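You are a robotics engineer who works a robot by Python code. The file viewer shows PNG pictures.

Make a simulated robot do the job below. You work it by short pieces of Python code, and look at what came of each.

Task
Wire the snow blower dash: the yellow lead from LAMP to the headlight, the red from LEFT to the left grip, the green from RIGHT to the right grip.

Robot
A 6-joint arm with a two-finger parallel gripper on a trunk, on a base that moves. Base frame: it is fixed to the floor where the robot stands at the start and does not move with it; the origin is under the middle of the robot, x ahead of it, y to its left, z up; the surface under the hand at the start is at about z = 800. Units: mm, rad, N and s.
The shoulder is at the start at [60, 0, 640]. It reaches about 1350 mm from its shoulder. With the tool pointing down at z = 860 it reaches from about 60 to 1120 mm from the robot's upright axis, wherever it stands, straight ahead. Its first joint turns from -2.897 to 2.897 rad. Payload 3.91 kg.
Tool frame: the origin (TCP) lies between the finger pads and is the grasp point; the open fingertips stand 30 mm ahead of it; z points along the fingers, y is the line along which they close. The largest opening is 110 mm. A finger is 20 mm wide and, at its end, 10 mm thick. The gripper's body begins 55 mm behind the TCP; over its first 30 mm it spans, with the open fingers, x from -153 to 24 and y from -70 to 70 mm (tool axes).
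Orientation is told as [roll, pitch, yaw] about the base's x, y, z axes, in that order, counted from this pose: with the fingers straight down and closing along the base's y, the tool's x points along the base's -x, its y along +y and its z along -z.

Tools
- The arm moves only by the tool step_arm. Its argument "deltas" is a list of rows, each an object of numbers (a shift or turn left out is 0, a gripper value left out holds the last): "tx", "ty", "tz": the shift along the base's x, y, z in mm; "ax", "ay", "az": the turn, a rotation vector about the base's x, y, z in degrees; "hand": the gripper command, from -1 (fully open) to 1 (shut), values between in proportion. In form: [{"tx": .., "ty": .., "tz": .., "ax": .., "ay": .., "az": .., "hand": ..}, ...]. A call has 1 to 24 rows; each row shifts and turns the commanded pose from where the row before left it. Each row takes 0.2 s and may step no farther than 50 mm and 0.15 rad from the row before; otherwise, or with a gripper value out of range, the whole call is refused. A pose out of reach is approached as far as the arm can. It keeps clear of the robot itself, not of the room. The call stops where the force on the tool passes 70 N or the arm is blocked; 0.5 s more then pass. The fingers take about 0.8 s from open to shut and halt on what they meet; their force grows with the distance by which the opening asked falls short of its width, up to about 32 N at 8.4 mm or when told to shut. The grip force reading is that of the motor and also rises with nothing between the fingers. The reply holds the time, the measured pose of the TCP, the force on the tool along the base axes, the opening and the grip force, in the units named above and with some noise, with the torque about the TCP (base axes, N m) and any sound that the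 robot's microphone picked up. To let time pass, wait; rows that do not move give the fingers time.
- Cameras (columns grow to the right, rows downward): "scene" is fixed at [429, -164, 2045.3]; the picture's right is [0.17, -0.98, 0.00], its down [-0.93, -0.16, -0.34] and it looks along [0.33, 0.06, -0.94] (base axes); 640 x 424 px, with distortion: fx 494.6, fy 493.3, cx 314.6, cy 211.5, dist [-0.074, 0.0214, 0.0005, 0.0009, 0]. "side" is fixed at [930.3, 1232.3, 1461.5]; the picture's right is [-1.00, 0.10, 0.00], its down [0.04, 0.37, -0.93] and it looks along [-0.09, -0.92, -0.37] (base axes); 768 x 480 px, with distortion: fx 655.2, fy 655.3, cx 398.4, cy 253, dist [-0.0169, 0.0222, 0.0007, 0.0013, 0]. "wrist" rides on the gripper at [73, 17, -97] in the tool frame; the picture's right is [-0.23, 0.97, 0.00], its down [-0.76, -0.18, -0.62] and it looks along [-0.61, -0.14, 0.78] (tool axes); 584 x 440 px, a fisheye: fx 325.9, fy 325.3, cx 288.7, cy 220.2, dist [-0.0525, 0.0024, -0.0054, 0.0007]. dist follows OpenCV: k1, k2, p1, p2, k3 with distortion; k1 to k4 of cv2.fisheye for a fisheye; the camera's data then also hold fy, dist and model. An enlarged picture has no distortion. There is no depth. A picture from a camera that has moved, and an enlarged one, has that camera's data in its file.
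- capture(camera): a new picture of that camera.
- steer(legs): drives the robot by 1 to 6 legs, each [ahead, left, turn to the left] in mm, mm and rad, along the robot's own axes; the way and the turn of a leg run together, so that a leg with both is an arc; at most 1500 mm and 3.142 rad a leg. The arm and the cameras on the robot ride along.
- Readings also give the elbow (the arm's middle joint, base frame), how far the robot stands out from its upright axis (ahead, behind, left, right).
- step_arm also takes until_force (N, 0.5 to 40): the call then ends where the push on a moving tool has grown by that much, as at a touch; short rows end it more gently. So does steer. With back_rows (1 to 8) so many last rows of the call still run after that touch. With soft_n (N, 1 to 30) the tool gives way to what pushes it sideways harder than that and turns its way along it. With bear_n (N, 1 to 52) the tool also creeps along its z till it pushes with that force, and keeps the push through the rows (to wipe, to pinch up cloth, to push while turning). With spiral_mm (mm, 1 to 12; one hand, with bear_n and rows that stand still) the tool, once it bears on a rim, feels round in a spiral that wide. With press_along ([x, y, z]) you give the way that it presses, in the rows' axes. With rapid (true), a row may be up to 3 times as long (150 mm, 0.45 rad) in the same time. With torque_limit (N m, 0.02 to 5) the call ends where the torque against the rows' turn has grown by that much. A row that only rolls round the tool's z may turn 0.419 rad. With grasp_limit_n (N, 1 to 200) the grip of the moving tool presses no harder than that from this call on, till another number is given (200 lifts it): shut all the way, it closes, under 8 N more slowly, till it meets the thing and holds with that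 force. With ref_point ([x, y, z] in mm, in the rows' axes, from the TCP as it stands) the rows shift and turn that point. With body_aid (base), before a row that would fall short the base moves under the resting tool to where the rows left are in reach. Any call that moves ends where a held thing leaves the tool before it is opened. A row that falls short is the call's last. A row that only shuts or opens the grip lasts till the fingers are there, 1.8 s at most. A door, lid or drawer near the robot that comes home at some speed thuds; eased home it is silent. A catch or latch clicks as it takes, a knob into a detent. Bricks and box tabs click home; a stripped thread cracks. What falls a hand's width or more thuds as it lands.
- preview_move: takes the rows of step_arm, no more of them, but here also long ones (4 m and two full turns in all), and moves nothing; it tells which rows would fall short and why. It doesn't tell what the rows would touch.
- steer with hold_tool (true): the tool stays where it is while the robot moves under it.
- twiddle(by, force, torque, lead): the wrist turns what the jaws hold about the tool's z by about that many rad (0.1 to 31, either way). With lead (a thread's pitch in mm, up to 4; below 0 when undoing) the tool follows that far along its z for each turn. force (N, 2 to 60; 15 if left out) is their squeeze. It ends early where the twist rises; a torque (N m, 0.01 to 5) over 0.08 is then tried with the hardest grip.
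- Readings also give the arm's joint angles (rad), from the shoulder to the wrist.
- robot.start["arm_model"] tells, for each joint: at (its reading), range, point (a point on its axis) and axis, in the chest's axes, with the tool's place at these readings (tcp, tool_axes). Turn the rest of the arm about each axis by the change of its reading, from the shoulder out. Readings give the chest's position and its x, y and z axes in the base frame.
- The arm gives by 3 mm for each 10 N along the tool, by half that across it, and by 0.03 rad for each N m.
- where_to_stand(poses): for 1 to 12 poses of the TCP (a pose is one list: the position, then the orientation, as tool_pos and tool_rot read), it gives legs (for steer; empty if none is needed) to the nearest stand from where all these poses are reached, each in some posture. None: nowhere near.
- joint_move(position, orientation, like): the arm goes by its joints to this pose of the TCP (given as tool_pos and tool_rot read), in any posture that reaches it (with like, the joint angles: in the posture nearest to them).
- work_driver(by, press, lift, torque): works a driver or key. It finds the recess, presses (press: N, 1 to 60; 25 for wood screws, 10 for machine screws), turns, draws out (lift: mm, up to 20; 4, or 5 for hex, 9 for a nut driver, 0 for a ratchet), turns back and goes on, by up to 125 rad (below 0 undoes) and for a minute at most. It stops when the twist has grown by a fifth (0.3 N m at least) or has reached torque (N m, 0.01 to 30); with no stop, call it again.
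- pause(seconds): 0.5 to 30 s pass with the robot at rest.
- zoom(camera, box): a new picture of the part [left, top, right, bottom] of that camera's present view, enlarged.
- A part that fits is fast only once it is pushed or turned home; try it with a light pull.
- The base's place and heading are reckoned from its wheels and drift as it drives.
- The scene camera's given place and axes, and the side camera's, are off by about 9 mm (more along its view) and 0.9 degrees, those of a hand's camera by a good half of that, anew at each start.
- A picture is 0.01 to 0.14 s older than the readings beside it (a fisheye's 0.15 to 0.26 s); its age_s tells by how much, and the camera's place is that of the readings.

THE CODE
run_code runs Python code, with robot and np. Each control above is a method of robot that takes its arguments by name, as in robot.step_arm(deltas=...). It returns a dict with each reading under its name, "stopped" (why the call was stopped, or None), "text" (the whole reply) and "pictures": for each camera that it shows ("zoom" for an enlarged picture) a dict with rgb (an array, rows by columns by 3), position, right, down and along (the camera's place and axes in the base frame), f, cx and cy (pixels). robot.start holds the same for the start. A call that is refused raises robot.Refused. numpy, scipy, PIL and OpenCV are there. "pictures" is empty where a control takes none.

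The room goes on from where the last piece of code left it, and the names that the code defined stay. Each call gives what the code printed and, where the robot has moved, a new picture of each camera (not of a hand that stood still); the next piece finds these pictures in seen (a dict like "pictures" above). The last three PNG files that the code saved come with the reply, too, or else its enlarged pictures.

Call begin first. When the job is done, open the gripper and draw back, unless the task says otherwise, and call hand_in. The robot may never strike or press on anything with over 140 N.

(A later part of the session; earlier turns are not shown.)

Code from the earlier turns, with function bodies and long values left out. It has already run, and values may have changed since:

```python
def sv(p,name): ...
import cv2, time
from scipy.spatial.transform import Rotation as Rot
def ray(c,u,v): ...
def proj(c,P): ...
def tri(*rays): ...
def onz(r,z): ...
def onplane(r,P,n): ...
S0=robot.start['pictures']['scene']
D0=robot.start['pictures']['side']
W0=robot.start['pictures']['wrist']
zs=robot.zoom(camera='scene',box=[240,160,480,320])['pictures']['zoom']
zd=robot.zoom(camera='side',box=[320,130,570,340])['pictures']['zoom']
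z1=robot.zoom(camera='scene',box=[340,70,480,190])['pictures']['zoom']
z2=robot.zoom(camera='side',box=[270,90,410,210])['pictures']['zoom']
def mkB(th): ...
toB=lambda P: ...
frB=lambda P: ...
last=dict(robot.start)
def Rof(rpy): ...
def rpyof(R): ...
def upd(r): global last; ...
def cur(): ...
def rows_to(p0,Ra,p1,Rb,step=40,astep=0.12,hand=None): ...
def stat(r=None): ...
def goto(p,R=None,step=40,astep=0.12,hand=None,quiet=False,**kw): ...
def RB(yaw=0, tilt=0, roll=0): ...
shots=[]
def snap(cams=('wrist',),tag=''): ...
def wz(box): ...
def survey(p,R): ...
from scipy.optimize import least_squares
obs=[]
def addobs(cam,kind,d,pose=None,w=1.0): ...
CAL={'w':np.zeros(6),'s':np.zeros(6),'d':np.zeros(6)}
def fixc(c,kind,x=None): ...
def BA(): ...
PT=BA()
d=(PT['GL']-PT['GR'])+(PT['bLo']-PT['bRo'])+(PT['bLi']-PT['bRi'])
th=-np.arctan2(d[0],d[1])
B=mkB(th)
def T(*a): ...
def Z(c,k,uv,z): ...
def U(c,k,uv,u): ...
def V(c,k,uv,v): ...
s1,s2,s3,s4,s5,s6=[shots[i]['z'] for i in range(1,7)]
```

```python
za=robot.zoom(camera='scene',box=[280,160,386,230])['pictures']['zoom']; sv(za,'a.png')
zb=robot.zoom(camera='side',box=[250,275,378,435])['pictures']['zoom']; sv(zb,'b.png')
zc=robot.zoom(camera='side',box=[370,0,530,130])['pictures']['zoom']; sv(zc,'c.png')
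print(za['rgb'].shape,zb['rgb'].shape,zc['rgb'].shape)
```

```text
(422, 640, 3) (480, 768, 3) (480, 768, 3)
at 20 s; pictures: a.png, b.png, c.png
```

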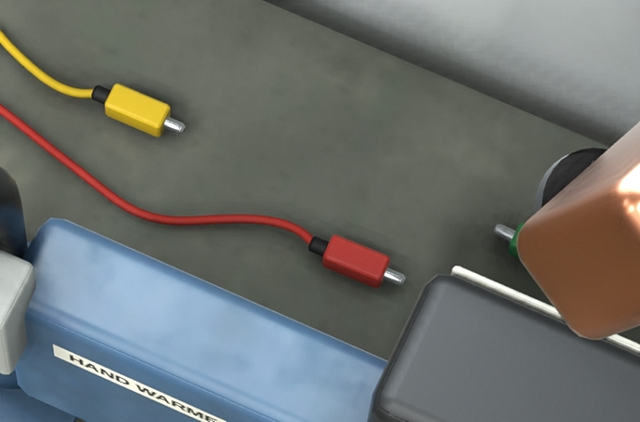

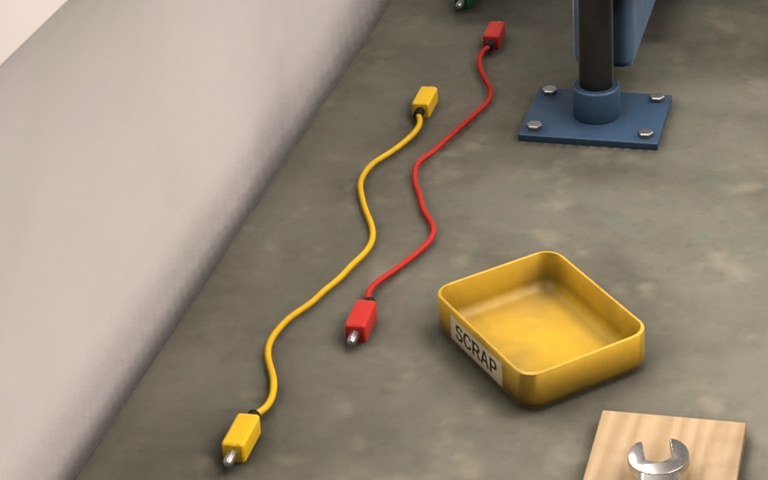

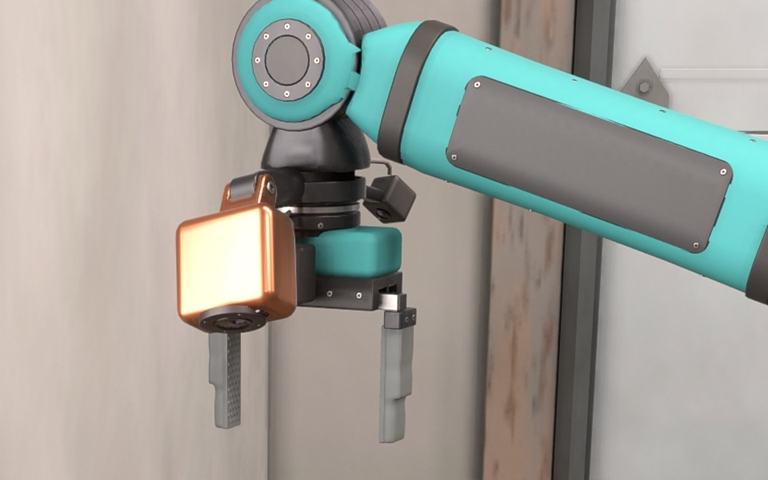

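```python
def settle(p,R,tol=0.6,n=3,**kw):
    for i in range(n):
        upd(robot.pause(seconds=0.5)); p0,Ra=cur()
        if np.linalg.norm(p-p0)<tol and np.linalg.norm(Rot.from_matrix(R@Ra.T).as_rotvec())<0.004: break
        goto(p,R,quiet=True,**kw)
Cs=fixc(D0,'d')
p=frB([620,250,1260])
goto(frB([700,0,1250]),RB(0,0))
dv=(p+[0,0,100])-Cs['position']; dv/=np.linalg.norm(dv)
y=-dv; x=np.cross(y,[0,0,-1.]); x/=np.linalg.norm(x); z=np.cross(x,y)
Rp=np.stack([x,y,z],1); print(Rp)
goto(p,Rp,hand=1.0); upd(robot.pause(seconds=1))
def handshot(name):
    p,R=cur()
    uv=proj(Cs,p+R@np.array([-25,0,-110]))
    zc=robot.zoom(camera='side',box=[int(uv[0]-110),max(0,int(uv[1]-100)),int(uv[0]+130),int(uv[1]+100)])['pictures']['zoom']
    return zc,p,R
hz1=handshot('a'); print(proj(Cs,p)); sv(hz1[0],'a.png'); stat()
```

```text
t 22.2 B [ 700.95    2.72 1247.6 ] rot [ -0.11   0.29 -15.07] F(B) [ 0.41  0.   -0.2 ] w 110.2 g 0.0 q [ 0.28  0.17  0.    1.03 -0.    1.94 -0.02] stop None
[[-0.97  0.23  0.02]
 [ 0.23  0.97  0.08]
 [ 0.    0.08 -1.  ]]
t 24.3 B [ 618.23  247.74 1260.9 ] rot [  4.35  -0.11 -12.95] F(B) [0.74 0.71 0.3 ] w 0.0 g 25.5 q [-0.11  0.1   0.    1.1   0.08  1.91  0.37] stop None
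[483.34 104.72]
t 25.3 B [ 619.49  249.21 1261.8 ] rot [  4.47  -0.11 -12.95] F(B) [ 0.03 -0.1   0.3 ] w 0.0 g 25.2 q [-0.11  0.1   0.    1.1   0.08  1.92  0.37] stop None
at 25 s; pictures: scene, wrist, side, a.png
```

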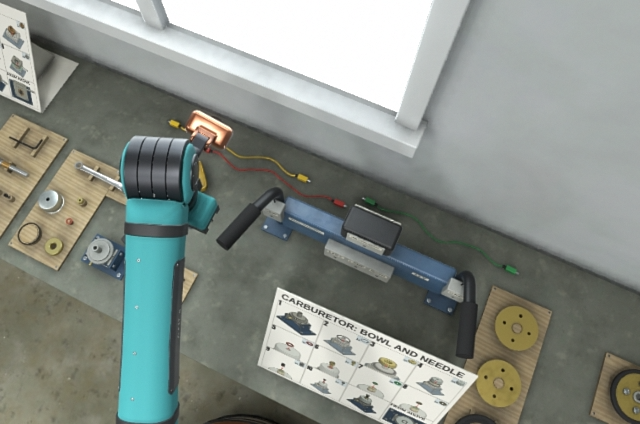

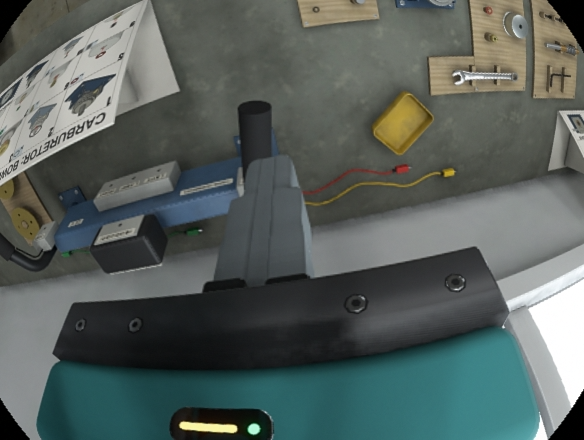

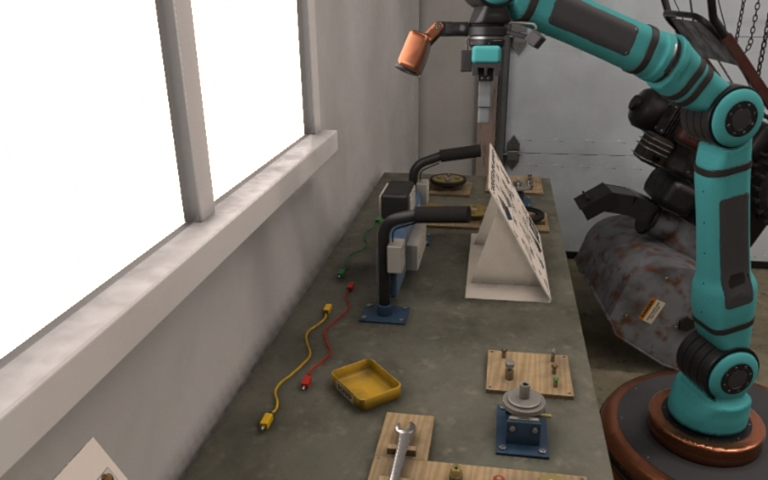

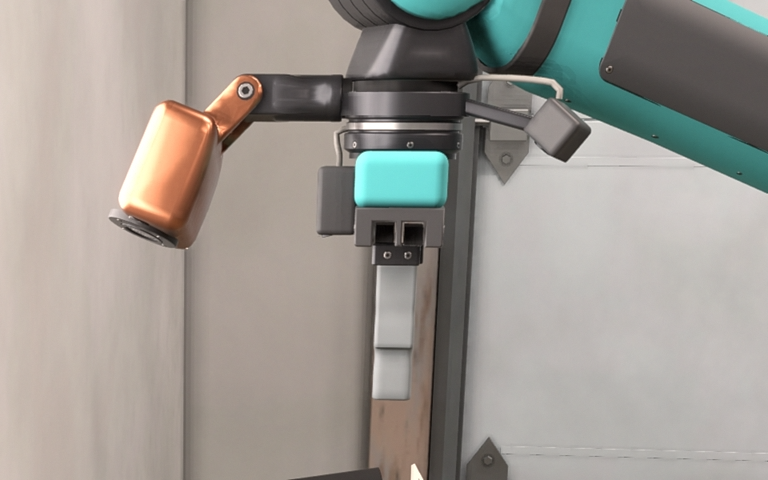

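```python
def toolpt(hz,uv,ax=1,off=0):
    c,p,R=hz
    P=onplane(ray(fixc(c,'d'),*uv),p+R[:,ax]*off,R[:,ax]); return (P-p)@R
for k,(uv,off) in {'tipL':((372,398),10),'tipR':((409,399),10),'step':((392,348),13),'palm bl':((355,246),48),'palm br':((442,247),48),'teal top':((447,152),48),'box bl':((317,234),20),'box tl':((318,167),20),'cop lens out':((108,214),0),'cop lens in':((180,248),0),'cop corner in':((192,247),0),'cop in':((222,150),0),'cop top':((165,100),30),'cop out':((119,200),30),'cop out top':((152,108),30),'joint top':((245,74),10),'arm bot':((300,121),10),'cam bot':((566,162),17),'cam out':((591,130),17),'cam in':((524,128),17),'cam top':((552,97),17),'cam wire':((560,80),17),'flangeR':((466,100),0),'flangeL':((342,100),0),'neck':((478,75),0)}.items():
    print(k,toolpt(hz1,uv,1,off))
p=frB([620,250,1200])
Rq=Rp@Rot.from_euler('z',90,degrees=True).as_matrix()
goto(p+[0,0,20],Rq); upd(robot.pause(seconds=0.7))
p,R=cur(); uv=proj(Cs,p+R@np.array([0,0,-110]))
zc=robot.zoom(camera='side',box=[int(uv[0]-160),0,int(uv[0]+160),200])['pictures']['zoom']; hz2=(zc,p,R); sv(zc,'a.png')
```

```text
tipL [-9.89 10.   32.42]
tipR [10.53 10.   32.7 ]
step [ 0.09 13.    4.78]
palm bl [-21.45  48.   -50.94]
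palm br [ 24.    48.   -50.63]
teal top [ 24.4  48.  -98.2]
box bl [-42.5   20.   -55.86]
box tl [-42.92  20.   -90.47]
cop lens out [-159.02   -0.    -65.33]
cop lens in [-118.75   -0.    -47.28]
cop corner in [-112.07    0.    -47.85]
cop in [-96.1   -0.   -99.14]
cop top [-124.48   30.   -124.55]
cop out [-149.15   30.    -73.55]
cop out top [-131.41   30.   -120.54]
joint top [ -83.53   10.   -137.96]
arm bot [ -53.54   10.   -113.99]
cam bot [ 87.77  17.   -92.99]
cam out [  99.7    17.   -109.08]
cam in [  64.88   17.   -110.14]
cam top [  78.49   17.   -125.59]
cam wire [  82.1   17.  -134. ]
flangeR [  34.47   -0.   -124.56]
flangeL [ -31.63   -0.   -124.78]
neck [  40.18   -0.   -137.16]
t 29.3 B [ 618.64  247.74 1218.2 ] rot [   0.06    4.64 -103.3 ] F(B) [0.26 0.17 0.3 ] w 0.0 g 25.5 q [-0.11  0.07  0.    1.22  0.08  1.82  1.94] stop None
at 30 s; pictures: scene, wrist, side, a.png
```

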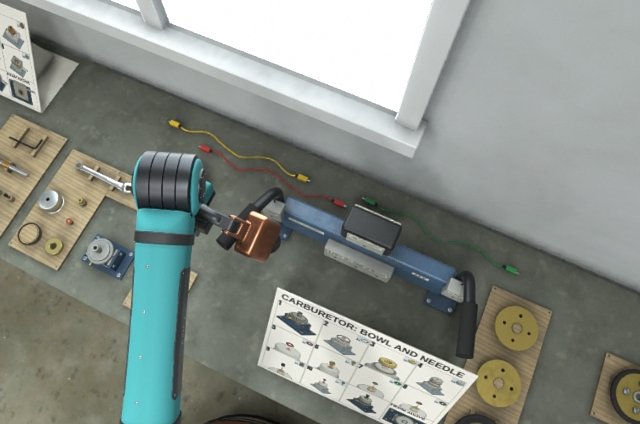

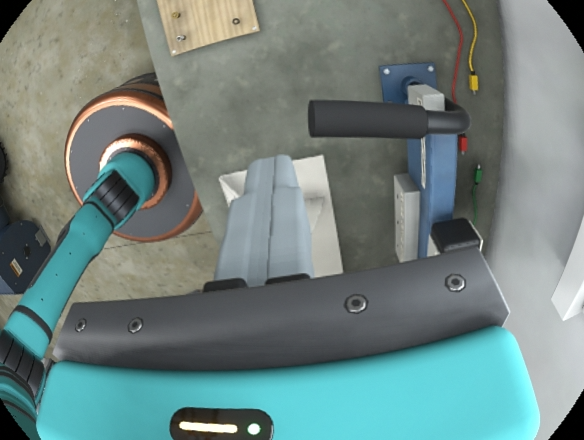

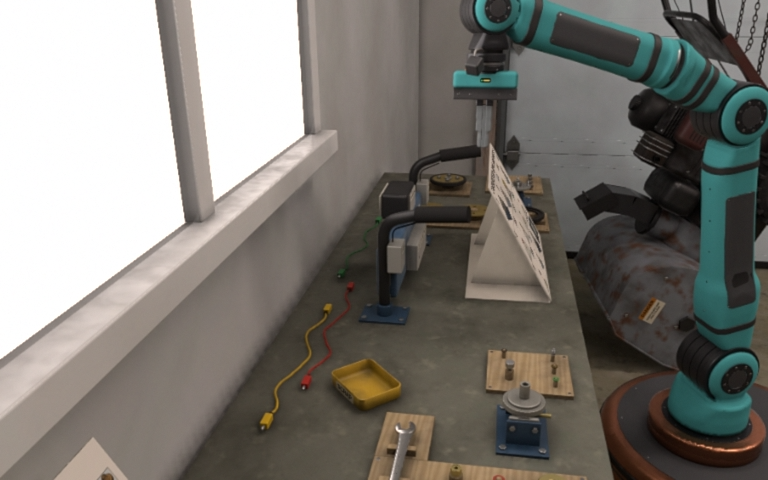

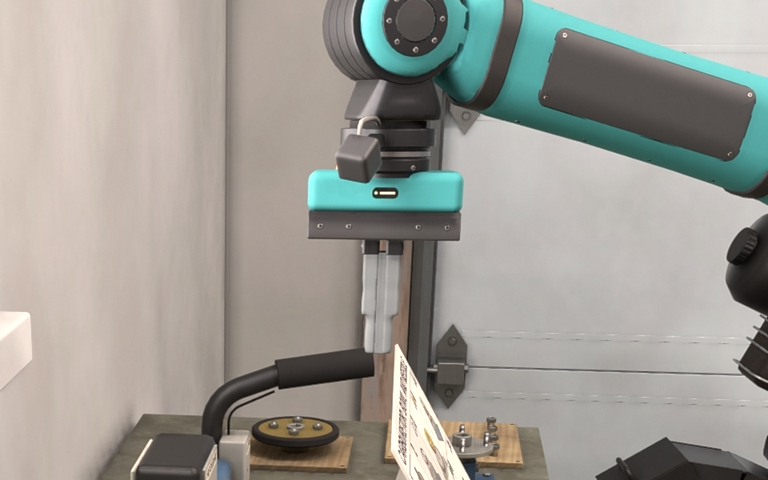

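```python
for k,(uv,off) in {'tipL':((364,351),10),'tipR':((390,353),10),'fingL':((362,300),10),'fingR':((400,300),10),'palm bl':((308,238),22),'palm br':((461,240),22),'teal tl':((309,172),22),'teal tr':((463,174),22),'camL':((336,152),90),'camR':((381,155),90),'cam bot':((355,181),88),'wrist c':((414,18),45),'wrist bot':((400,83),0),'wristL':((323,20),-30),'fore bot1':((480,112),25),'fore bot2':((760,198),100),'fore top2':((768,72),100)}.items():
    print(k,toolpt(hz2,uv,0,off))
print(last['elbow'],hz2[1])
print('support L',V(zd,'d',(444,347),5.6),V(zd,'d',(505,181),5.6),V(zd,'d',(606,357),5.6))
print('support R',V(zd,'d',(450,261),-246),V(zd,'d',(487,150),-246))
print('sign L edge',V(zd,'d',(482,135),90),V(zd,'d',(626,392),88),V(zd,'d',(487,31),-330))
print('post',V(zd,'d',(233,380),198),V(zd,'d',(257,380),198),V(zd,'d',(232,235),198),V(zd,'d',(256,235),198),V(zd,'d',(262,193),203))
print('dash',V(zd,'d',(228,270),180),V(zd,'d',(230,375),180),V(zd,'d',(276,378),180))
print('dash top back',Z(s4,'w',(400,385),962),Z(s4,'w',(385,322),962),Z(s1,'w',(275,382),962))
print('tray',[Z(S0,'s',uv,825) for uv in [(161,171),(201,161),(207,186),(168,198)]])
print('board L',[Z(S0,'s',uv,810) for uv in [(153,252),(197,274),(167,327),(123,304)]])
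print('board R',[Z(S0,'s',uv,810) for uv in [(497,286),(552,311),(525,400)]])
print('discs',[Z(S0,'s',uv,820) for uv in [(517,328),(498,383)]])
print('board wrench',[Z(S0,'s',uv,810) for uv in [(154,187),(140,210),(73,149)]], 'carb',Z(S0,'s',(101,250),860))
wzz=robot.zoom(camera='wrist',box=[160,110,360,310])['pictures']['zoom']; sv(wzz,'a.png')
zz=robot.zoom(camera='side',box=[440,135,580,315])['pictures']['zoom']; sv(zz,'b.png')
```

```text
tipL [10.   10.56 31.64]
tipR [10.   -8.94 32.8 ]
fingL [10.   13.36 -6.34]
fingR [ 10.   -14.77  -6.72]
palm bl [ 22.    54.16 -52.14]
palm br [ 22.   -56.7  -51.67]
teal tl [ 22.    54.56 -98.88]
teal tr [ 22.   -55.67 -97.88]
camL [  90.     33.31 -114.56]
camR [  90.      2.89 -112.67]
cam bot [ 88.    19.88 -95.5 ]
wrist c [  45.    -15.96 -201.87]
wrist bot [   0.     -8.45 -160.25]
wristL [ -30.     49.38 -204.86]
fore bot1 [  25.    -65.12 -140.27]
fore bot2 [ 100.   -245.41  -86.32]
fore top2 [ 100.   -241.93 -164.74]
[145.2, 10.5, 1229.0] [ 661.3   82.2 1218.2]
support L [640.03   5.6  801.12] [585.19   5.6  985.45] [474.12   5.6  799.39]
support R [ 645.52 -246.    799.17] [ 607.15 -246.    939.28]
sign L edge [ 608.31   90.   1057.18] [458.99  88.   800.94] [ 614.01 -330.   1059.77]
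post [827.77 198.   844.33] [805.02 198.   845.74] [825.19 198.   988.9 ] [803.33 198.   989.87] [ 796.38  203.   1031.49]
dash [833.23 180.   947.55] [834.04 180.   840.49] [789.98 180.   840.05]
dash top back [828.34 178.75 962.  ] [782.93 172.75 962.  ] [ 820.87 -239.97  962.  ]
tray [array([791.62, 549.7 , 825.  ]), array([863.69, 465.97, 825.  ]), array([806.36, 414.95, 825.  ]), array([732.2 , 491.97, 825.  ])]
board L [array([589.7 , 457.27, 810.  ]), array([588.36, 325.62, 810.  ]), array([440.44, 327.43, 810.  ]), array([441.33, 456.24, 810.  ])]
board R [array([ 883.2 , -376.22,  810.  ]), array([ 881.47, -524.99,  810.  ]), array([ 649.39, -526.19,  810.  ])]
discs [array([ 800.9 , -452.39,  820.  ]), array([ 658.01, -450.56,  820.  ])]
board wrench [array([746.77, 549.7 , 810.  ]), array([673.88, 549.13, 810.  ]), array([747.94, 819.71, 810.  ])] carb [532.68 557.95 860.  ]
at 30 s; pictures: a.png, b.png
```

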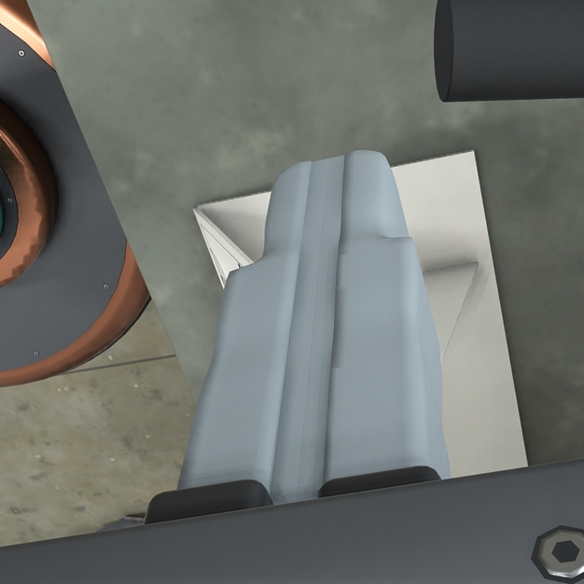

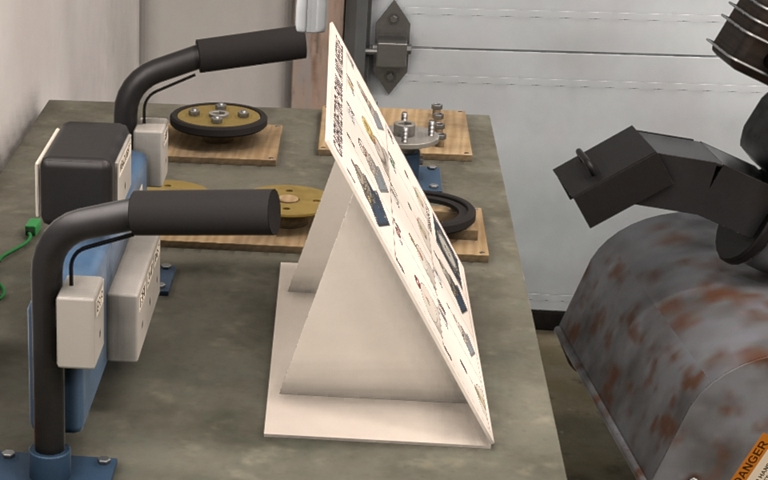

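```python
def boxpts(x0,x1,y0,y1,z0,z1,s=7):
    g=[np.linspace(a,b,max(2,int(np.ceil((b-a)/s))+1)) for a,b in((x0,x1),(y0,y1),(z0,z1))]
    X,Y,Zz=np.meshgrid(*g,indexing='ij'); m=np.zeros(X.shape,bool)
    m[[0,-1]]=True; m[:,[0,-1]]=True; m[:,:,[0,-1]]=True
    return np.stack([X[m],Y[m],Zz[m]],1)
def prism(poly,y0,y1,s=7):
    poly=np.array(poly,float); out=[]
    ys=np.linspace(y0,y1,max(2,int((y1-y0)/s)+2)); c=poly.mean(0)
    for a,b in zip(poly,np.roll(poly,-1,0)):
        for f in np.linspace(0,1,max(2,int(np.linalg.norm(b-a)/s)+2))[:-1]:
            q=a+(b-a)*f
            out+=[(q[0],y,q[1]) for y in ys]
            for k in (0.66,0.33):
                qq=c+(q-c)*k; out+=[(qq[0],y0,qq[1]),(qq[0],y1,qq[1])]
    return np.array(out)
def cylpts(r,z0,z1,s=9):
    return np.array([(r*np.cos(a),r*np.sin(a),z) for a in np.linspace(0,2*np.pi,25)[:-1] for z in np.linspace(z0,z1,int(abs(z1-z0)/s)+2)])
HP={'palm':boxpts(-24,24,-57,57,-101,-54,9),'bbox':boxpts(-44,-22,-28,28,-94,-57,9),
 'copper':prism([(-159,-68),(-119,-50),(-112,-51),(-96,-102),(-108,-122),(-124,-128),(-131,-123),(-152,-76)],-34,34,9),
 'bracket':prism([(-104,-118),(-96,-102),(-78,-117),(-30,-117),(-30,-141),(-88,-141)],-14,14,9),
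 'cam':prism([(88,-95),(101,-112),(82,-136),(34,-140),(34,-122),(65,-110)],1,35,8),
 'flange':np.r_[cylpts(35,-101,-140),cylpts(41,-140,-175)]}
def fingers(w):
    a=np.r_[boxpts(-10,10,w/2,w/2+10,2,30,7),boxpts(-11,11,w/2,w/2+15,-54,2,9)]
    return np.r_[a,a*[1,-1,1]]
def sdbox(P,lo,hi):
    lo=np.array(lo,float);hi=np.array(hi,float); q=np.abs(P-(lo+hi)/2)-(hi-lo)/2
    return np.linalg.norm(np.maximum(q,0),axis=1)+np.minimum(q.max(1),0)
def sdcap(P,a,b,r):
    a=np.array(a,float);b=np.array(b,float); h=np.clip((P-a)@(b-a)/((b-a)@(b-a)),0,1)
    return np.linalg.norm(P-a-h[:,None]*(b-a),axis=1)-r
def sdpoly(P,poly,v0,v1):
    Q=P[:,[0,2]]; poly=np.array(poly,float); d=np.full(len(P),1e9); ins=np.ones(len(P),bool)
    for a,b in zip(poly,np.roll(poly,-1,0)):
        h=np.clip((Q-a)@(b-a)/((b-a)@(b-a)),0,1); d=np.minimum(d,np.linalg.norm(Q-a-h[:,None]*(b-a),axis=1))
        ins&=((b-a)[0]*(Q-a)[:,1]-(b-a)[1]*(Q-a)[:,0])>=0
    d=np.where(ins,-d,d); e=np.abs(P[:,1]-(v0+v1)/2)-(v1-v0)/2
    return np.hypot(np.maximum(d,0),np.maximum(e,0))+np.minimum(np.maximum(d,e),0)
def shear(P): 
    Q=P.copy(); Q[:,0]+=(P[:,1]-90)*0.0165; return Q
OB={'table':lambda P:sdbox(P,(405,-1000,700),(1020,1500,800)),
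 'wall':lambda P:1017-P[:,0],
 'sill':lambda P:np.minimum(sdbox(P,(966,-50,1100),(1030,1500,1151)),sdbox(P,(985,-35,1100),(1030,1500,2200))),
 'dash':lambda P:sdbox(P,(787,-247,840),(832,186,962)),
 'head':lambda P:sdbox(P,(786,-89,960),(858,29,1023)),
 'term':lambda P:sdbox(P,(762,-115,846),(790,54,910)),
 'gbox':lambda P:np.minimum(sdbox(P,(774,173,914),(805,223,972)),sdbox(P,(774,-284,914),(805,-232,972))),
 'feet':lambda P:np.minimum(sdbox(P,(765,159,790),(865,236,809)),sdbox(P,(765,-298,790),(865,-220,809))),
 'handleL':lambda P:np.min([sdcap(P,(815,198,800),(815,198,1000),13),sdcap(P,(815,198,1000),(797,203,1030),14),sdcap(P,(797,203,1030),(748,214,1039),13),sdcap(P,(748,214,1039),(650,235,1049),18)],0),
 'handleR':lambda P:np.min([sdcap(P,(815,-259,800),(815,-259,1000),13),sdcap(P,(815,-259,1000),(797,-264,1030),14),sdcap(P,(797,-264,1030),(748,-275,1039),13),sdcap(P,(748,-275,1039),(650,-296,1049),18)],0),
 'sign':lambda P:np.min([sdpoly(shear(P),[(456,800),(461,800),(611,1060),(606,1063)],-332,91),sdbox(shear(P),(456,-332,790),(650,91,803)),sdpoly(shear(P),[(470,800),(641,800),(582,1005)],2,9),sdpoly(shear(P),[(470,800),(641,800),(582,1005)],-250,-243)],0),
 'boardL':lambda P:sdbox(P,(438,324,790),(591,459,845)),
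 'tray':lambda P:sdbox(P,(730,412,790),(866,552,828)),
 'wrenchb':lambda P:sdbox(P,(670,547,790),(750,900,840)),
 'carb':lambda P:sdbox(P,(470,500,790),(590,620,890)),
 'boardR':lambda P:sdbox(P,(430,-528,790),(885,-374,835))}
def armgeo(pB,RBm,sh):
    W=pB-RBm[:,2]*205; S=np.array([sh[0],sh[1],639.]); d=W-S; r=np.hypot(d[0],d[1]); L=np.linalg.norm(d)
    if L>1135: return None
    e=np.array([d[0]/r,d[1]/r,0]); a=np.arctan2(d[2],r)+np.arccos((595**2+L*L-549**2)/(2*595*L))
    E=S+595*(np.cos(a)*e+np.array([0,0,np.sin(a)]))
    f=W-E; b=np.arctan2(f[2],f@e)-np.radians(4.9); fd=np.cos(b)*e+np.array([0,0,np.sin(b)])
    return W,E,fd,S
def clear(pB,RBm,sh=None,w=14,skip=(),fskip=('term','gbox','head','table'),detail=False):
    parts=dict(HP); parts['fing']=fingers(w); res=[]
    names=list(parts); P=np.concatenate([parts[n] for n in names])@RBm.T+pB
    idx=np.concatenate([[i]*len(parts[n]) for i,n in enumerate(names)]); rad=np.zeros(len(P))
    W=pB-RBm[:,2]*205; q5=0
    if sh is not None:
        g=armgeo(pB,RBm,sh)
        if g is None: return (-999,'reach','')
        W,E,fd,S=g; q5=np.degrees(np.arccos(fd@RBm[:,2]))
        if q5>113: return (-q5,'q5','')
        ax=np.cross(fd,RBm[:,2]); ax/=np.linalg.norm(ax)+1e-9
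        A=np.r_[W-fd*np.arange(40,540,12)[:,None],S+(E-S)*np.linspace(0,1,20)[:,None]]
        Wp=np.array([W+ax*k for k in(-14,0,14)])
        P=np.r_[P,A,Wp]; idx=np.r_[idx,[len(names)]*len(A),[len(names)+1]*3]; rad=np.r_[rad,[44]*(len(A)-20),[60]*20,[46]*3]; names+=['fore','wrist']
    else:
        P=np.r_[P,W[None]]; idx=np.r_[idx,len(names)]; rad=np.r_[rad,52]; names+=['wrist']
    fi=names.index('fing')
    for o,f in OB.items():
        if o in skip: continue
        d=f(P)-rad
        if o in fskip: d=np.where(idx==fi,1e3,d)
        i=d.argmin(); res.append((round(float(d[i]),1),o,names[idx[i]]))
    res.sort()
    return res[:4] if detail else res[0]
def grasp_geom(side,t,back=3):
    t=np.radians(t); s=-1 if side=='A' else 1
    d=np.array([s*np.cos(t),0,np.sin(t)]); n=np.array([-s*np.sin(t),0,np.cos(t)])
    cs=np.array([[10,0,30],[-10,0,30.]])
    low=(cs@n).max(); front=(cs@d).max()
    face=d*(front+back)+n*(low-5.5)   # centre of the housing's front face, tool frame
    return d,n,face
def insR(side,t,phi):
    d,n,face=grasp_geom(side,t)
    T_=np.stack([d,np.cross(-n,d),-n],1)   # tool-frame images of u,v,z
    return Rot.from_euler('x',-phi,degrees=True).as_matrix()@T_.T
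SOCK={'LAMP':np.array([762.5,-30.6,867.5]),'LEFT':np.array([762.5,25,867.5]),'RIGHT':np.array([762.5,-86,867.5]),'HEAD':np.array([786.4,-30.8,976.3]),'GL':np.array([774.3,198,931.5]),'GR':np.array([774.3,-259,931.5])}
def inspose(sock,side,t,phi,gap=0,back=5):
    d,n,face=grasp_geom(side,t,back); R=insR(side,t,phi)
    return SOCK[sock]-[gap,0,0]-R@face,R
print(insR('A',20,30)[:,2])
t0=time.time()
RES={}
for sock in ['LAMP','LEFT','RIGHT']:
    out=[]
    for side in 'AB':
        for t in range(-10,65,5):
            for phi in range(-100,101,10):
                c=[clear(*inspose(sock,side,t,phi,g)) for g in (0,13)]
                c=min(c)
                if c[0]>-3:
                    best=max((min(clear(*inspose(sock,side,t,phi,g),sh) for g in (0,13)),sh) for sh in [(130,-600),(130,-300),(60,15),(130,15),(130,300),(130,600),(130,850)])
                    out.append((best[0],side,t,phi,best[1]))
    out.sort(reverse=True); RES[sock]=out
    print(sock,time.time()-t0)
    for o in out[:14]: print('  ',o)
```

```text
[ 0.34 -0.47 -0.81]
LAMP 16.476145267486572
   ((-1.5, 'dash', 'cam'), 'B', 5, -30, (130, 300))
   ((-2.2, 'sign', 'bracket'), 'B', 45, 90, (130, 850))
   ((-2.7, 'sign', 'copper'), 'B', 30, 90, (130, 850))
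   ((-2.8, 'sign', 'copper'), 'B', 25, 90, (130, 850))
   ((-7.1, 'sign', 'fore'), 'B', 10, -30, (130, 300))
   ((-17.1, 'sign', 'fore'), 'B', 15, -30, (130, 300))
LEFT 35.57121300697327
   ((11.3, 'gbox', 'copper'), 'A', 55, 80, (130, 850))
   ((10.9, 'sign', 'fore'), 'A', 55, 70, (60, 15))
   ((10.5, 'table', 'palm'), 'B', 30, 90, (130, 850))
   ((8.8, 'dash', 'cam'), 'B', 25, 90, (130, 850))
   ((8.7, 'gbox', 'cam'), 'B', 30, 80, (130, 850))
   ((8.7, 'gbox', 'cam'), 'B', 30, 70, (130, 850))
   ((7.5, 'sign', 'palm'), 'A', 55, 90, (130, 850))
   ((7.5, 'sign', 'palm'), 'A', 50, 90, (130, 850))
   ((6.7, 'head', 'cam'), 'B', 5, 20, (130, 600))
   ((5.9, 'sign', 'copper'), 'B', 10, 30, (130, 300))
   ((5.9, 'handleL', 'wrist'), 'B', 5, 30, (130, 15))
   ((5.3, 'sign', 'copper'), 'B', 35, 90, (130, 850))
   ((5.1, 'handleL', 'wrist'), 'B', 0, 30, (130, -300))
   ((4.0, 'head', 'cam'), 'B', 0, 20, (130, 600))
RIGHT 52.19290804862976
   ((8.3, 'head', 'flange'), 'B', 0, -10, (130, 300))
   ((6.2, 'sign', 'copper'), 'B', 5, -10, (130, 300))
   ((6.0, 'sign', 'copper'), 'B', 5, -20, (130, 300))
   ((5.8, 'dash', 'cam'), 'B', 0, -20, (130, 300))
   ((2.1, 'sign', 'copper'), 'B', 10, -10, (130, 300))
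   ((1.8, 'sign', 'copper'), 'B', 10, -20, (130, 300))
   ((1.1, 'dash', 'cam'), 'B', -5, -20, (130, 300))
   ((0.4, 'head', 'flange'), 'B', -5, -10, (130, 300))
   ((-0.3, 'sign', 'copper'), 'B', 15, -10, (130, 300))
   ((-1.5, 'dash', 'cam'), 'B', 5, -30, (130, 300))
   ((-2.0, 'head', 'cam'), 'B', 15, 0, (130, 600))
   ((-2.0, 'head', 'cam'), 'B', 10, 0, (130, 600))
   ((-2.0, 'head', 'cam'), 'B', 5, 0, (130, 600))
   ((-2.0, 'head', 'cam'), 'B', 0, 0, (130, 600))
at 30 s; pictures: none, as the robot has not moved
```

```python
from scipy.optimize import minimize
sign0=OB['sign']
def setsign(du=0,dv=0): OB['sign']=lambda P: sign0(P-np.array([du,dv,0]))
def score(sock,side,t,phi,sh,back,detail=False):
    c=[clear(*inspose(sock,side,t,phi,g,back),sh,detail=detail) for g in (0,12)]
    return c if detail else min(c)[0]
def refine(sock,side,t,phi,sh,back):
    f=lambda x:-score(sock,side,x[0],x[1],(min(x[2]*20,135),x[3]*20),back)
    x0=np.array([t,phi,sh[0]/20,sh[1]/20.])
    r=minimize(f,x0,method='Nelder-Mead',options=dict(initial_simplex=np.r_[[x0],x0+np.diag([4,6,-3,6])],maxfev=120))
    x=r.x; print(sock,side,'back',back,'t,phi',x[:2],'sh',min(x[2]*20,135),x[3]*20,'->',-r.fun,score(sock,side,x[0],x[1],(min(x[2]*20,135),x[3]*20),back,True))
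for du in (0,-40):
    setsign(du); print('sign shift',du)
    for back in (4,13):
        for a in [('B',5,-30,(130,300)),('B',15,0,(130,0)),('B',40,90,(130,850)),('A',52,80,(130,850)),('B',8,40,(130,500))]:
            refine('LAMP',*a,back)
setsign(0)
```

```text
sign shift 0
LAMP B back 4 t,phi [  6.32 -27.85] sh 135 283.0437692795485 -> 3.0 [[(3.0, 'head', 'cam'), (3.7, 'dash', 'cam'), (5.2, 'term', 'palm'), (6.8, 'sign', 'fore')], [(3.0, 'head', 'cam'), (3.0, 'sign', 'fore'), (3.7, 'dash', 'cam'), (12.0, 'term', 'palm')]]
LAMP B back 4 t,phi [19.57  0.29] sh 135 -67.37214751361137 -> -4.1 [[(-4.1, 'head', 'cam'), (-1.9, 'sign', 'copper'), (28.5, 'dash', 'fing'), (46.1, 'term', 'palm')], [(-4.1, 'sign', 'fore'), (4.7, 'head', 'cam'), (40.5, 'dash', 'fing'), (52.1, 'term', 'palm')]]
LAMP B back 4 t,phi [40.73 89.95] sh 119.05296539058327 863.1521047942806 -> -1.2 [[(-1.2, 'sign', 'copper'), (10.5, 'table', 'palm'), (28.5, 'dash', 'fing'), (47.7, 'term', 'palm')], [(-1.2, 'sign', 'copper'), (10.5, 'table', 'palm'), (40.5, 'dash', 'fing'), (59.7, 'term', 'palm')]]
LAMP A back 4 t,phi [47.42 89.95] sh 132.27997889531252 847.7937157549604 -> -2.7 [[(-2.7, 'sign', 'cam'), (-0.2, 'dash', 'copper'), (10.5, 'table', 'palm'), (20.5, 'gbox', 'copper')], [(-2.7, 'sign', 'cam'), (10.5, 'table', 'palm'), (11.8, 'dash', 'copper'), (22.1, 'gbox', 'copper')]]
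LAMP B back 4 t,phi [12.17 40.21] sh 131.23046875 491.9140625 -> -3.1 [[(-3.1, 'sign', 'copper'), (2.3, 'head', 'cam'), (7.5, 'term', 'palm'), (11.0, 'dash', 'cam')], [(-3.1, 'sign', 'copper'), (2.3, 'head', 'cam'), (11.0, 'dash', 'cam'), (19.5, 'term', 'palm')]]
LAMP B back 13 t,phi [  4.68 -27.81] sh 133.6345247033214 347.81898035554207 -> 1.6 [[(1.6, 'dash', 'cam'), (1.8, 'head', 'cam'), (5.2, 'sign', 'fore'), (7.1, 'term', 'palm')], [(1.6, 'dash', 'cam'), (1.6, 'sign', 'fore'), (1.8, 'head', 'cam'), (18.0, 'term', 'palm')]]
LAMP B back 13 t,phi [17.59 -1.47] sh 96.40720392265263 19.70074418995276 -> -2.6 [[(-2.5, 'head', 'cam'), (-0.4, 'sign', 'copper'), (37.5, 'dash', 'fing'), (47.7, 'term', 'palm')], [(-2.6, 'sign', 'fore'), (7.1, 'head', 'cam'), (49.5, 'dash', 'fing'), (54.8, 'term', 'palm')]]
LAMP B back 13 t,phi [40.73 89.95] sh 119.05296539058327 863.1521047942806 -> -1.2 [[(-1.2, 'sign', 'copper'), (10.5, 'table', 'palm'), (37.5, 'dash', 'fing'), (56.7, 'term', 'palm')], [(-1.2, 'sign', 'copper'), (10.5, 'table', 'palm'), (49.5, 'dash', 'fing'), (67.8, 'gbox', 'cam')]]
LAMP A back 13 t,phi [43.79 88.7 ] sh 96.52013043268163 942.1499961287135 -> -2.2 [[(-2.2, 'dash', 'copper'), (-2.2, 'sign', 'cam'), (11.5, 'table', 'palm'), (20.1, 'gbox', 'copper')], [(-2.2, 'sign', 'cam'), (9.8, 'dash', 'copper'), (11.5, 'table', 'palm'), (23.4, 'gbox', 'copper')]]
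LAMP B back 13 t,phi [12.17 40.21] sh 131.23046875 491.9140625 -> -3.1 [[(-3.1, 'sign', 'copper'), (2.3, 'head', 'cam'), (11.0, 'dash', 'cam'), (16.5, 'term', 'palm')], [(-3.1, 'sign', 'copper'), (2.3, 'head', 'cam'), (11.0, 'dash', 'cam'), (25.2, 'handleL', 'fore')]]
sign shift -40
LAMP B back 4 t,phi [ 11.8  -28.82] sh 135 179.9723060527481 -> 8.5 [[(8.5, 'head', 'cam'), (8.6, 'dash', 'cam'), (9.7, 'term', 'palm'), (12.7, 'sign', 'fore')], [(8.5, 'head', 'cam'), (8.5, 'sign', 'fore'), (8.6, 'dash', 'cam'), (20.1, 'term', 'palm')]]
LAMP B back 4 t,phi [22.53 -5.78] sh 98.12540299440317 -16.637155471548155 -> 1.5 [[(1.5, 'head', 'cam'), (1.6, 'sign', 'copper'), (28.5, 'dash', 'fing'), (43.0, 'term', 'palm')], [(1.5, 'sign', 'copper'), (11.8, 'head', 'cam'), (40.5, 'dash', 'fing'), (50.4, 'term', 'palm')]]
LAMP B back 4 t,phi [40.74 89.86] sh 122.30277685157489 867.439997815527 -> -1.2 [[(-1.2, 'sign', 'copper'), (10.6, 'table', 'palm'), (28.5, 'dash', 'fing'), (47.7, 'term', 'palm')], [(-1.2, 'sign', 'copper'), (10.6, 'table', 'palm'), (40.5, 'dash', 'fing'), (59.7, 'term', 'palm')]]
LAMP A back 4 t,phi [54.04 80.52] sh 122.67025947570801 860.8897972106934 -> -3.0 [[(-3.0, 'sign', 'cam'), (16.6, 'table', 'palm'), (20.3, 'dash', 'copper'), (21.3, 'gbox', 'copper')], [(-3.0, 'sign', 'cam'), (16.6, 'table', 'palm'), (27.8, 'gbox', 'copper'), (32.3, 'dash', 'copper')]]
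LAMP B back 4 t,phi [ 7.82 41.78] sh 109.23513890818867 505.3015025718196 -> 1.1 [[(1.1, 'term', 'palm'), (2.0, 'head', 'cam'), (4.3, 'dash', 'cam'), (7.1, 'handleL', 'fore')], [(1.3, 'sign', 'copper'), (2.0, 'head', 'cam'), (4.3, 'dash', 'cam'), (10.6, 'handleL', 'fore')]]
LAMP B back 13 t,phi [ 10.93 -28.64] sh 135 210.98501914668984 -> 7.6 [[(7.6, 'head', 'cam'), (7.9, 'dash', 'cam'), (11.8, 'sign', 'fore'), (16.1, 'term', 'palm')], [(7.6, 'head', 'cam'), (7.6, 'sign', 'fore'), (7.9, 'dash', 'cam'), (27.5, 'term', 'palm')]]
LAMP B back 13 t,phi [20.41 -6.95] sh 77.3811073906129 -40.55885799291582 -> 2.8 [[(2.8, 'head', 'cam'), (2.9, 'sign', 'copper'), (37.5, 'dash', 'fing'), (45.3, 'term', 'palm')], [(2.8, 'sign', 'copper'), (13.8, 'head', 'cam'), (49.5, 'dash', 'fing'), (53.7, 'term', 'palm')]]
LAMP B back 13 t,phi [40.73 89.95] sh 119.05296539058327 863.1521047942806 -> -1.2 [[(-1.2, 'sign', 'bracket'), (10.5, 'table', 'palm'), (37.5, 'dash', 'fing'), (56.7, 'term', 'palm')], [(-1.2, 'sign', 'copper'), (10.5, 'table', 'palm'), (49.5, 'dash', 'fing'), (67.8, 'gbox', 'cam')]]
LAMP A back 13 t,phi [52. 83.] sh 130.0 850.0 -> -3.1 [[(-3.1, 'sign', 'cam'), (15.2, 'table', 'palm'), (22.4, 'gbox', 'copper'), (23.0, 'dash', 'copper')], [(-3.1, 'sign', 'cam'), (15.2, 'table', 'palm'), (29.8, 'gbox', 'copper'), (35.0, 'dash', 'copper')]]
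LAMP B back 13 t,phi [ 4.66 42.33] sh 104.03153112484472 531.7480645704355 -> 0.1 [[(0.1, 'dash', 'cam'), (0.1, 'head', 'cam'), (1.2, 'handleL', 'fore'), (5.4, 'term', 'palm')], [(0.1, 'dash', 'cam'), (0.1, 'head', 'cam'), (0.1, 'sign', 'copper'), (4.8, 'handleL', 'fore')]]
at 30 s; pictures: none, as the robot has not moved
```

```python
def mv(pB,RBm=None,**kw):
    return goto(frB(pB),None if RBm is None else B@RBm,**kw)
def RBl(yaw=0,tilt=0,roll=0): return B.T@RB(yaw,tilt,roll)
def curB():
    p,R=cur(); return toB(p),B.T@R
def rel(d,n=1,**kw):
    dd=frB(np.array(d,float))/n
    return upd(robot.step_arm(deltas=[dict(tx=float(dd[0]),ty=float(dd[1]),tz=float(dd[2]))]*n,**kw))
mv([660,20,1220],RBl(0,0))
print(clear(np.array([640,0,1080.]),RBl(0,0),(60,15),w=0,detail=True))
mv([640,0,1080],RBl(0,0),step=25)
upd(robot.pause(seconds=0.6)); stat()
zz0=robot.zoom(camera='side',box=[440,100,580,315])['pictures']['zoom']; sv(zz0,'a.png')
```

```text
t 33.7 B [ 660.05   20.61 1220.5 ] rot [  0.11   0.17 -14.95] F(B) [-0.76  0.52  0.3 ] w 0.0 g 25.0 q [0.25 0.07 0.   1.21 0.   1.86 0.01] stop None
[(17.6, 'sign', 'fing'), (110.4, 'head', 'copper'), (162.8, 'dash', 'fing'), (167.0, 'sill', 'copper')]
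t 35.4 B [ 639.97    0.23 1080.1 ] rot [ -0.06  -0.17 -14.38] F(B) [ 0.68  0.18 -0.4 ] w 0.0 g 25.2 q [ 0.28 -0.03  0.    1.58  0.    1.58 -0.03] stop None
t 36.0 B [ 639.83    0.4  1079.9 ] rot [ -0.06  -0.17 -14.38] F(B) [-0.1   0.39  0.3 ] w 0.0 g 24.9 q [ 0.28 -0.03  0.    1.58 -0.    1.58 -0.03] stop None
at 36 s; pictures: scene, wrist, side, a.png
```

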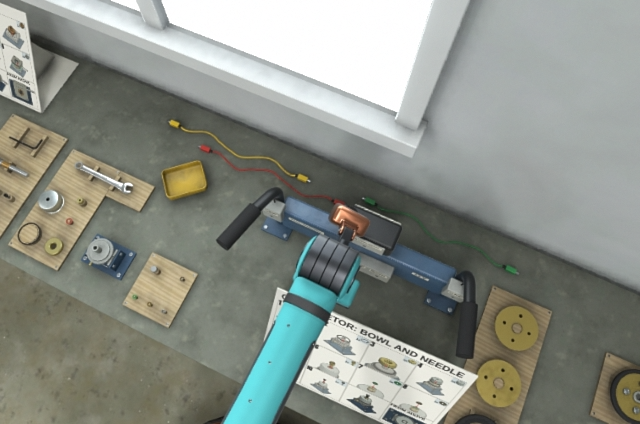

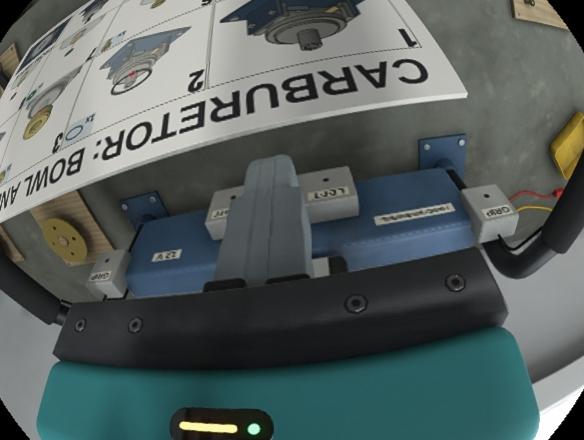

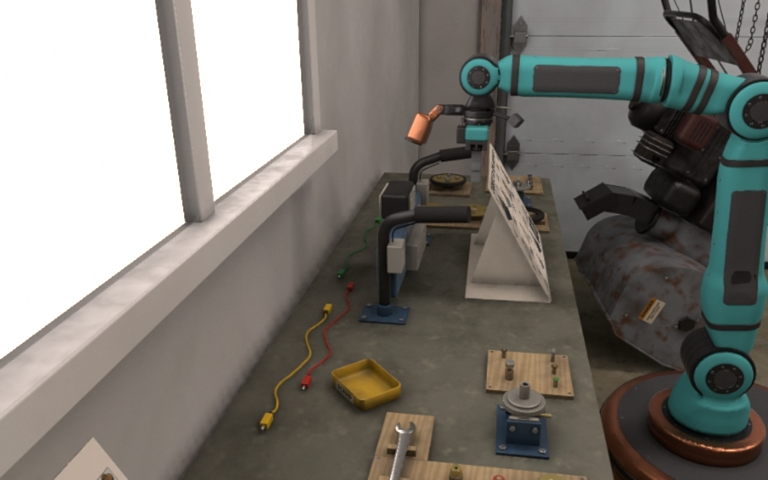

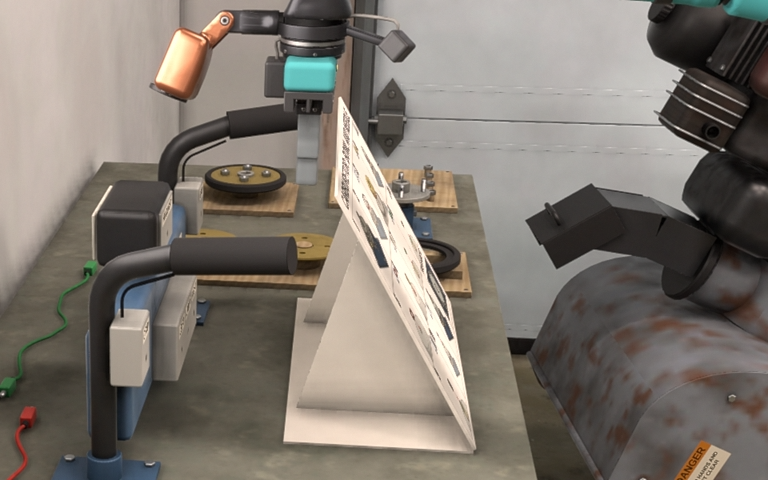

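```python
wa=wz([150,0,480,200])
r=rel([-12,0,0],3,until_force=2); stat()
for i in range(10):
    r=rel([-1.5,0,0],1,until_force=2); stat()
    if r['stopped'] or toB(r['contact_force'])[0]>2: break
upd(robot.pause(seconds=0.6)); stat()
zz1=robot.zoom(camera='side',box=[440,100,580,315])['pictures']['zoom']; sv(zz1,'a.png')
sv(np.clip(np.abs(zz1['rgb'].astype(int)-zz0['rgb'])*3,0,255).astype(np.uint8),'b.png')
rel([20,0,0],4); stat()
```

```text
t 37.1 B [ 628.64    0.46 1080.1 ] rot [ -0.06  -0.17 -14.38] F(B) [-0.25  0.97  0.3 ] w 0.0 g 24.8 q [ 0.28 -0.05  0.    1.61 -0.    1.58 -0.03] stop None
t 37.8 B [ 626.15    2.49 1079.5 ] rot [ -0.06  -0.17 -14.38] F(B) [-0.5   1.52  0.4 ] w 0.0 g 25.2 q [ 0.28 -0.05  0.    1.61 -0.    1.58 -0.03] stop None
t 38.3 B [ 624.57    2.18 1080.2 ] rot [ -0.06  -0.17 -14.38] F(B) [-1.28 -0.23 -0.3 ] w 0.0 g 24.8 q [ 0.28 -0.05  0.    1.61 -0.    1.58 -0.03] stop None
t 39.0 B [ 624.      1.62 1081.4 ] rot [ -0.06  -0.17 -14.38] F(B) [-0.3   0.34 -0.7 ] w 0.0 g 25.3 q [ 0.28 -0.05  0.    1.61 -0.    1.58 -0.03] stop None
t 39.6 B [ 621.15    0.66 1078.9 ] rot [ -0.06  -0.17 -14.38] F(B) [-0.1   0.39  0.8 ] w 0.0 g 25.5 q [ 0.28 -0.06  0.    1.62 -0.    1.58 -0.03] stop None
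t 40.2 B [ 620.62    1.87 1080.4 ] rot [ -0.06  -0.17 -14.38] F(B) [1.04 0.38 1.2 ] w 0.0 g 24.9 q [ 0.28 -0.06  0.    1.62 -0.    1.58 -0.03] stop None
t 41.2 B [ 618.89    2.96 1079.2 ] rot [ -0.06  -0.17 -14.38] F(B) [-0.19 -0.05 -0.2 ] w 0.0 g 25.1 q [ 0.28 -0.06  0.    1.62 -0.    1.58 -0.03] stop stopped in row 1: the force on the tool changed by as much as was asked; the commanded pose now lies on the row's line, as far along as the tool got
t 41.8 B [ 618.89    2.96 1079.2 ] rot [ -0.06  -0.17 -14.38] F(B) [ 1.19 -0.2   0.5 ] w 0.0 g 24.7 q [ 0.28 -0.06  0.    1.62 -0.    1.58 -0.03] stop None
t 43.0 B [ 639.87    1.03 1080.7 ] rot [ -0.06  -0.17 -14.38] F(B) [-0.5  -0.44 -0.2 ] w 0.0 g 24.7 q [ 0.28 -0.03  0.    1.58 -0.    1.58 -0.03] stop None
at 43 s; pictures: scene, wrist, side, a.png, b.png
```

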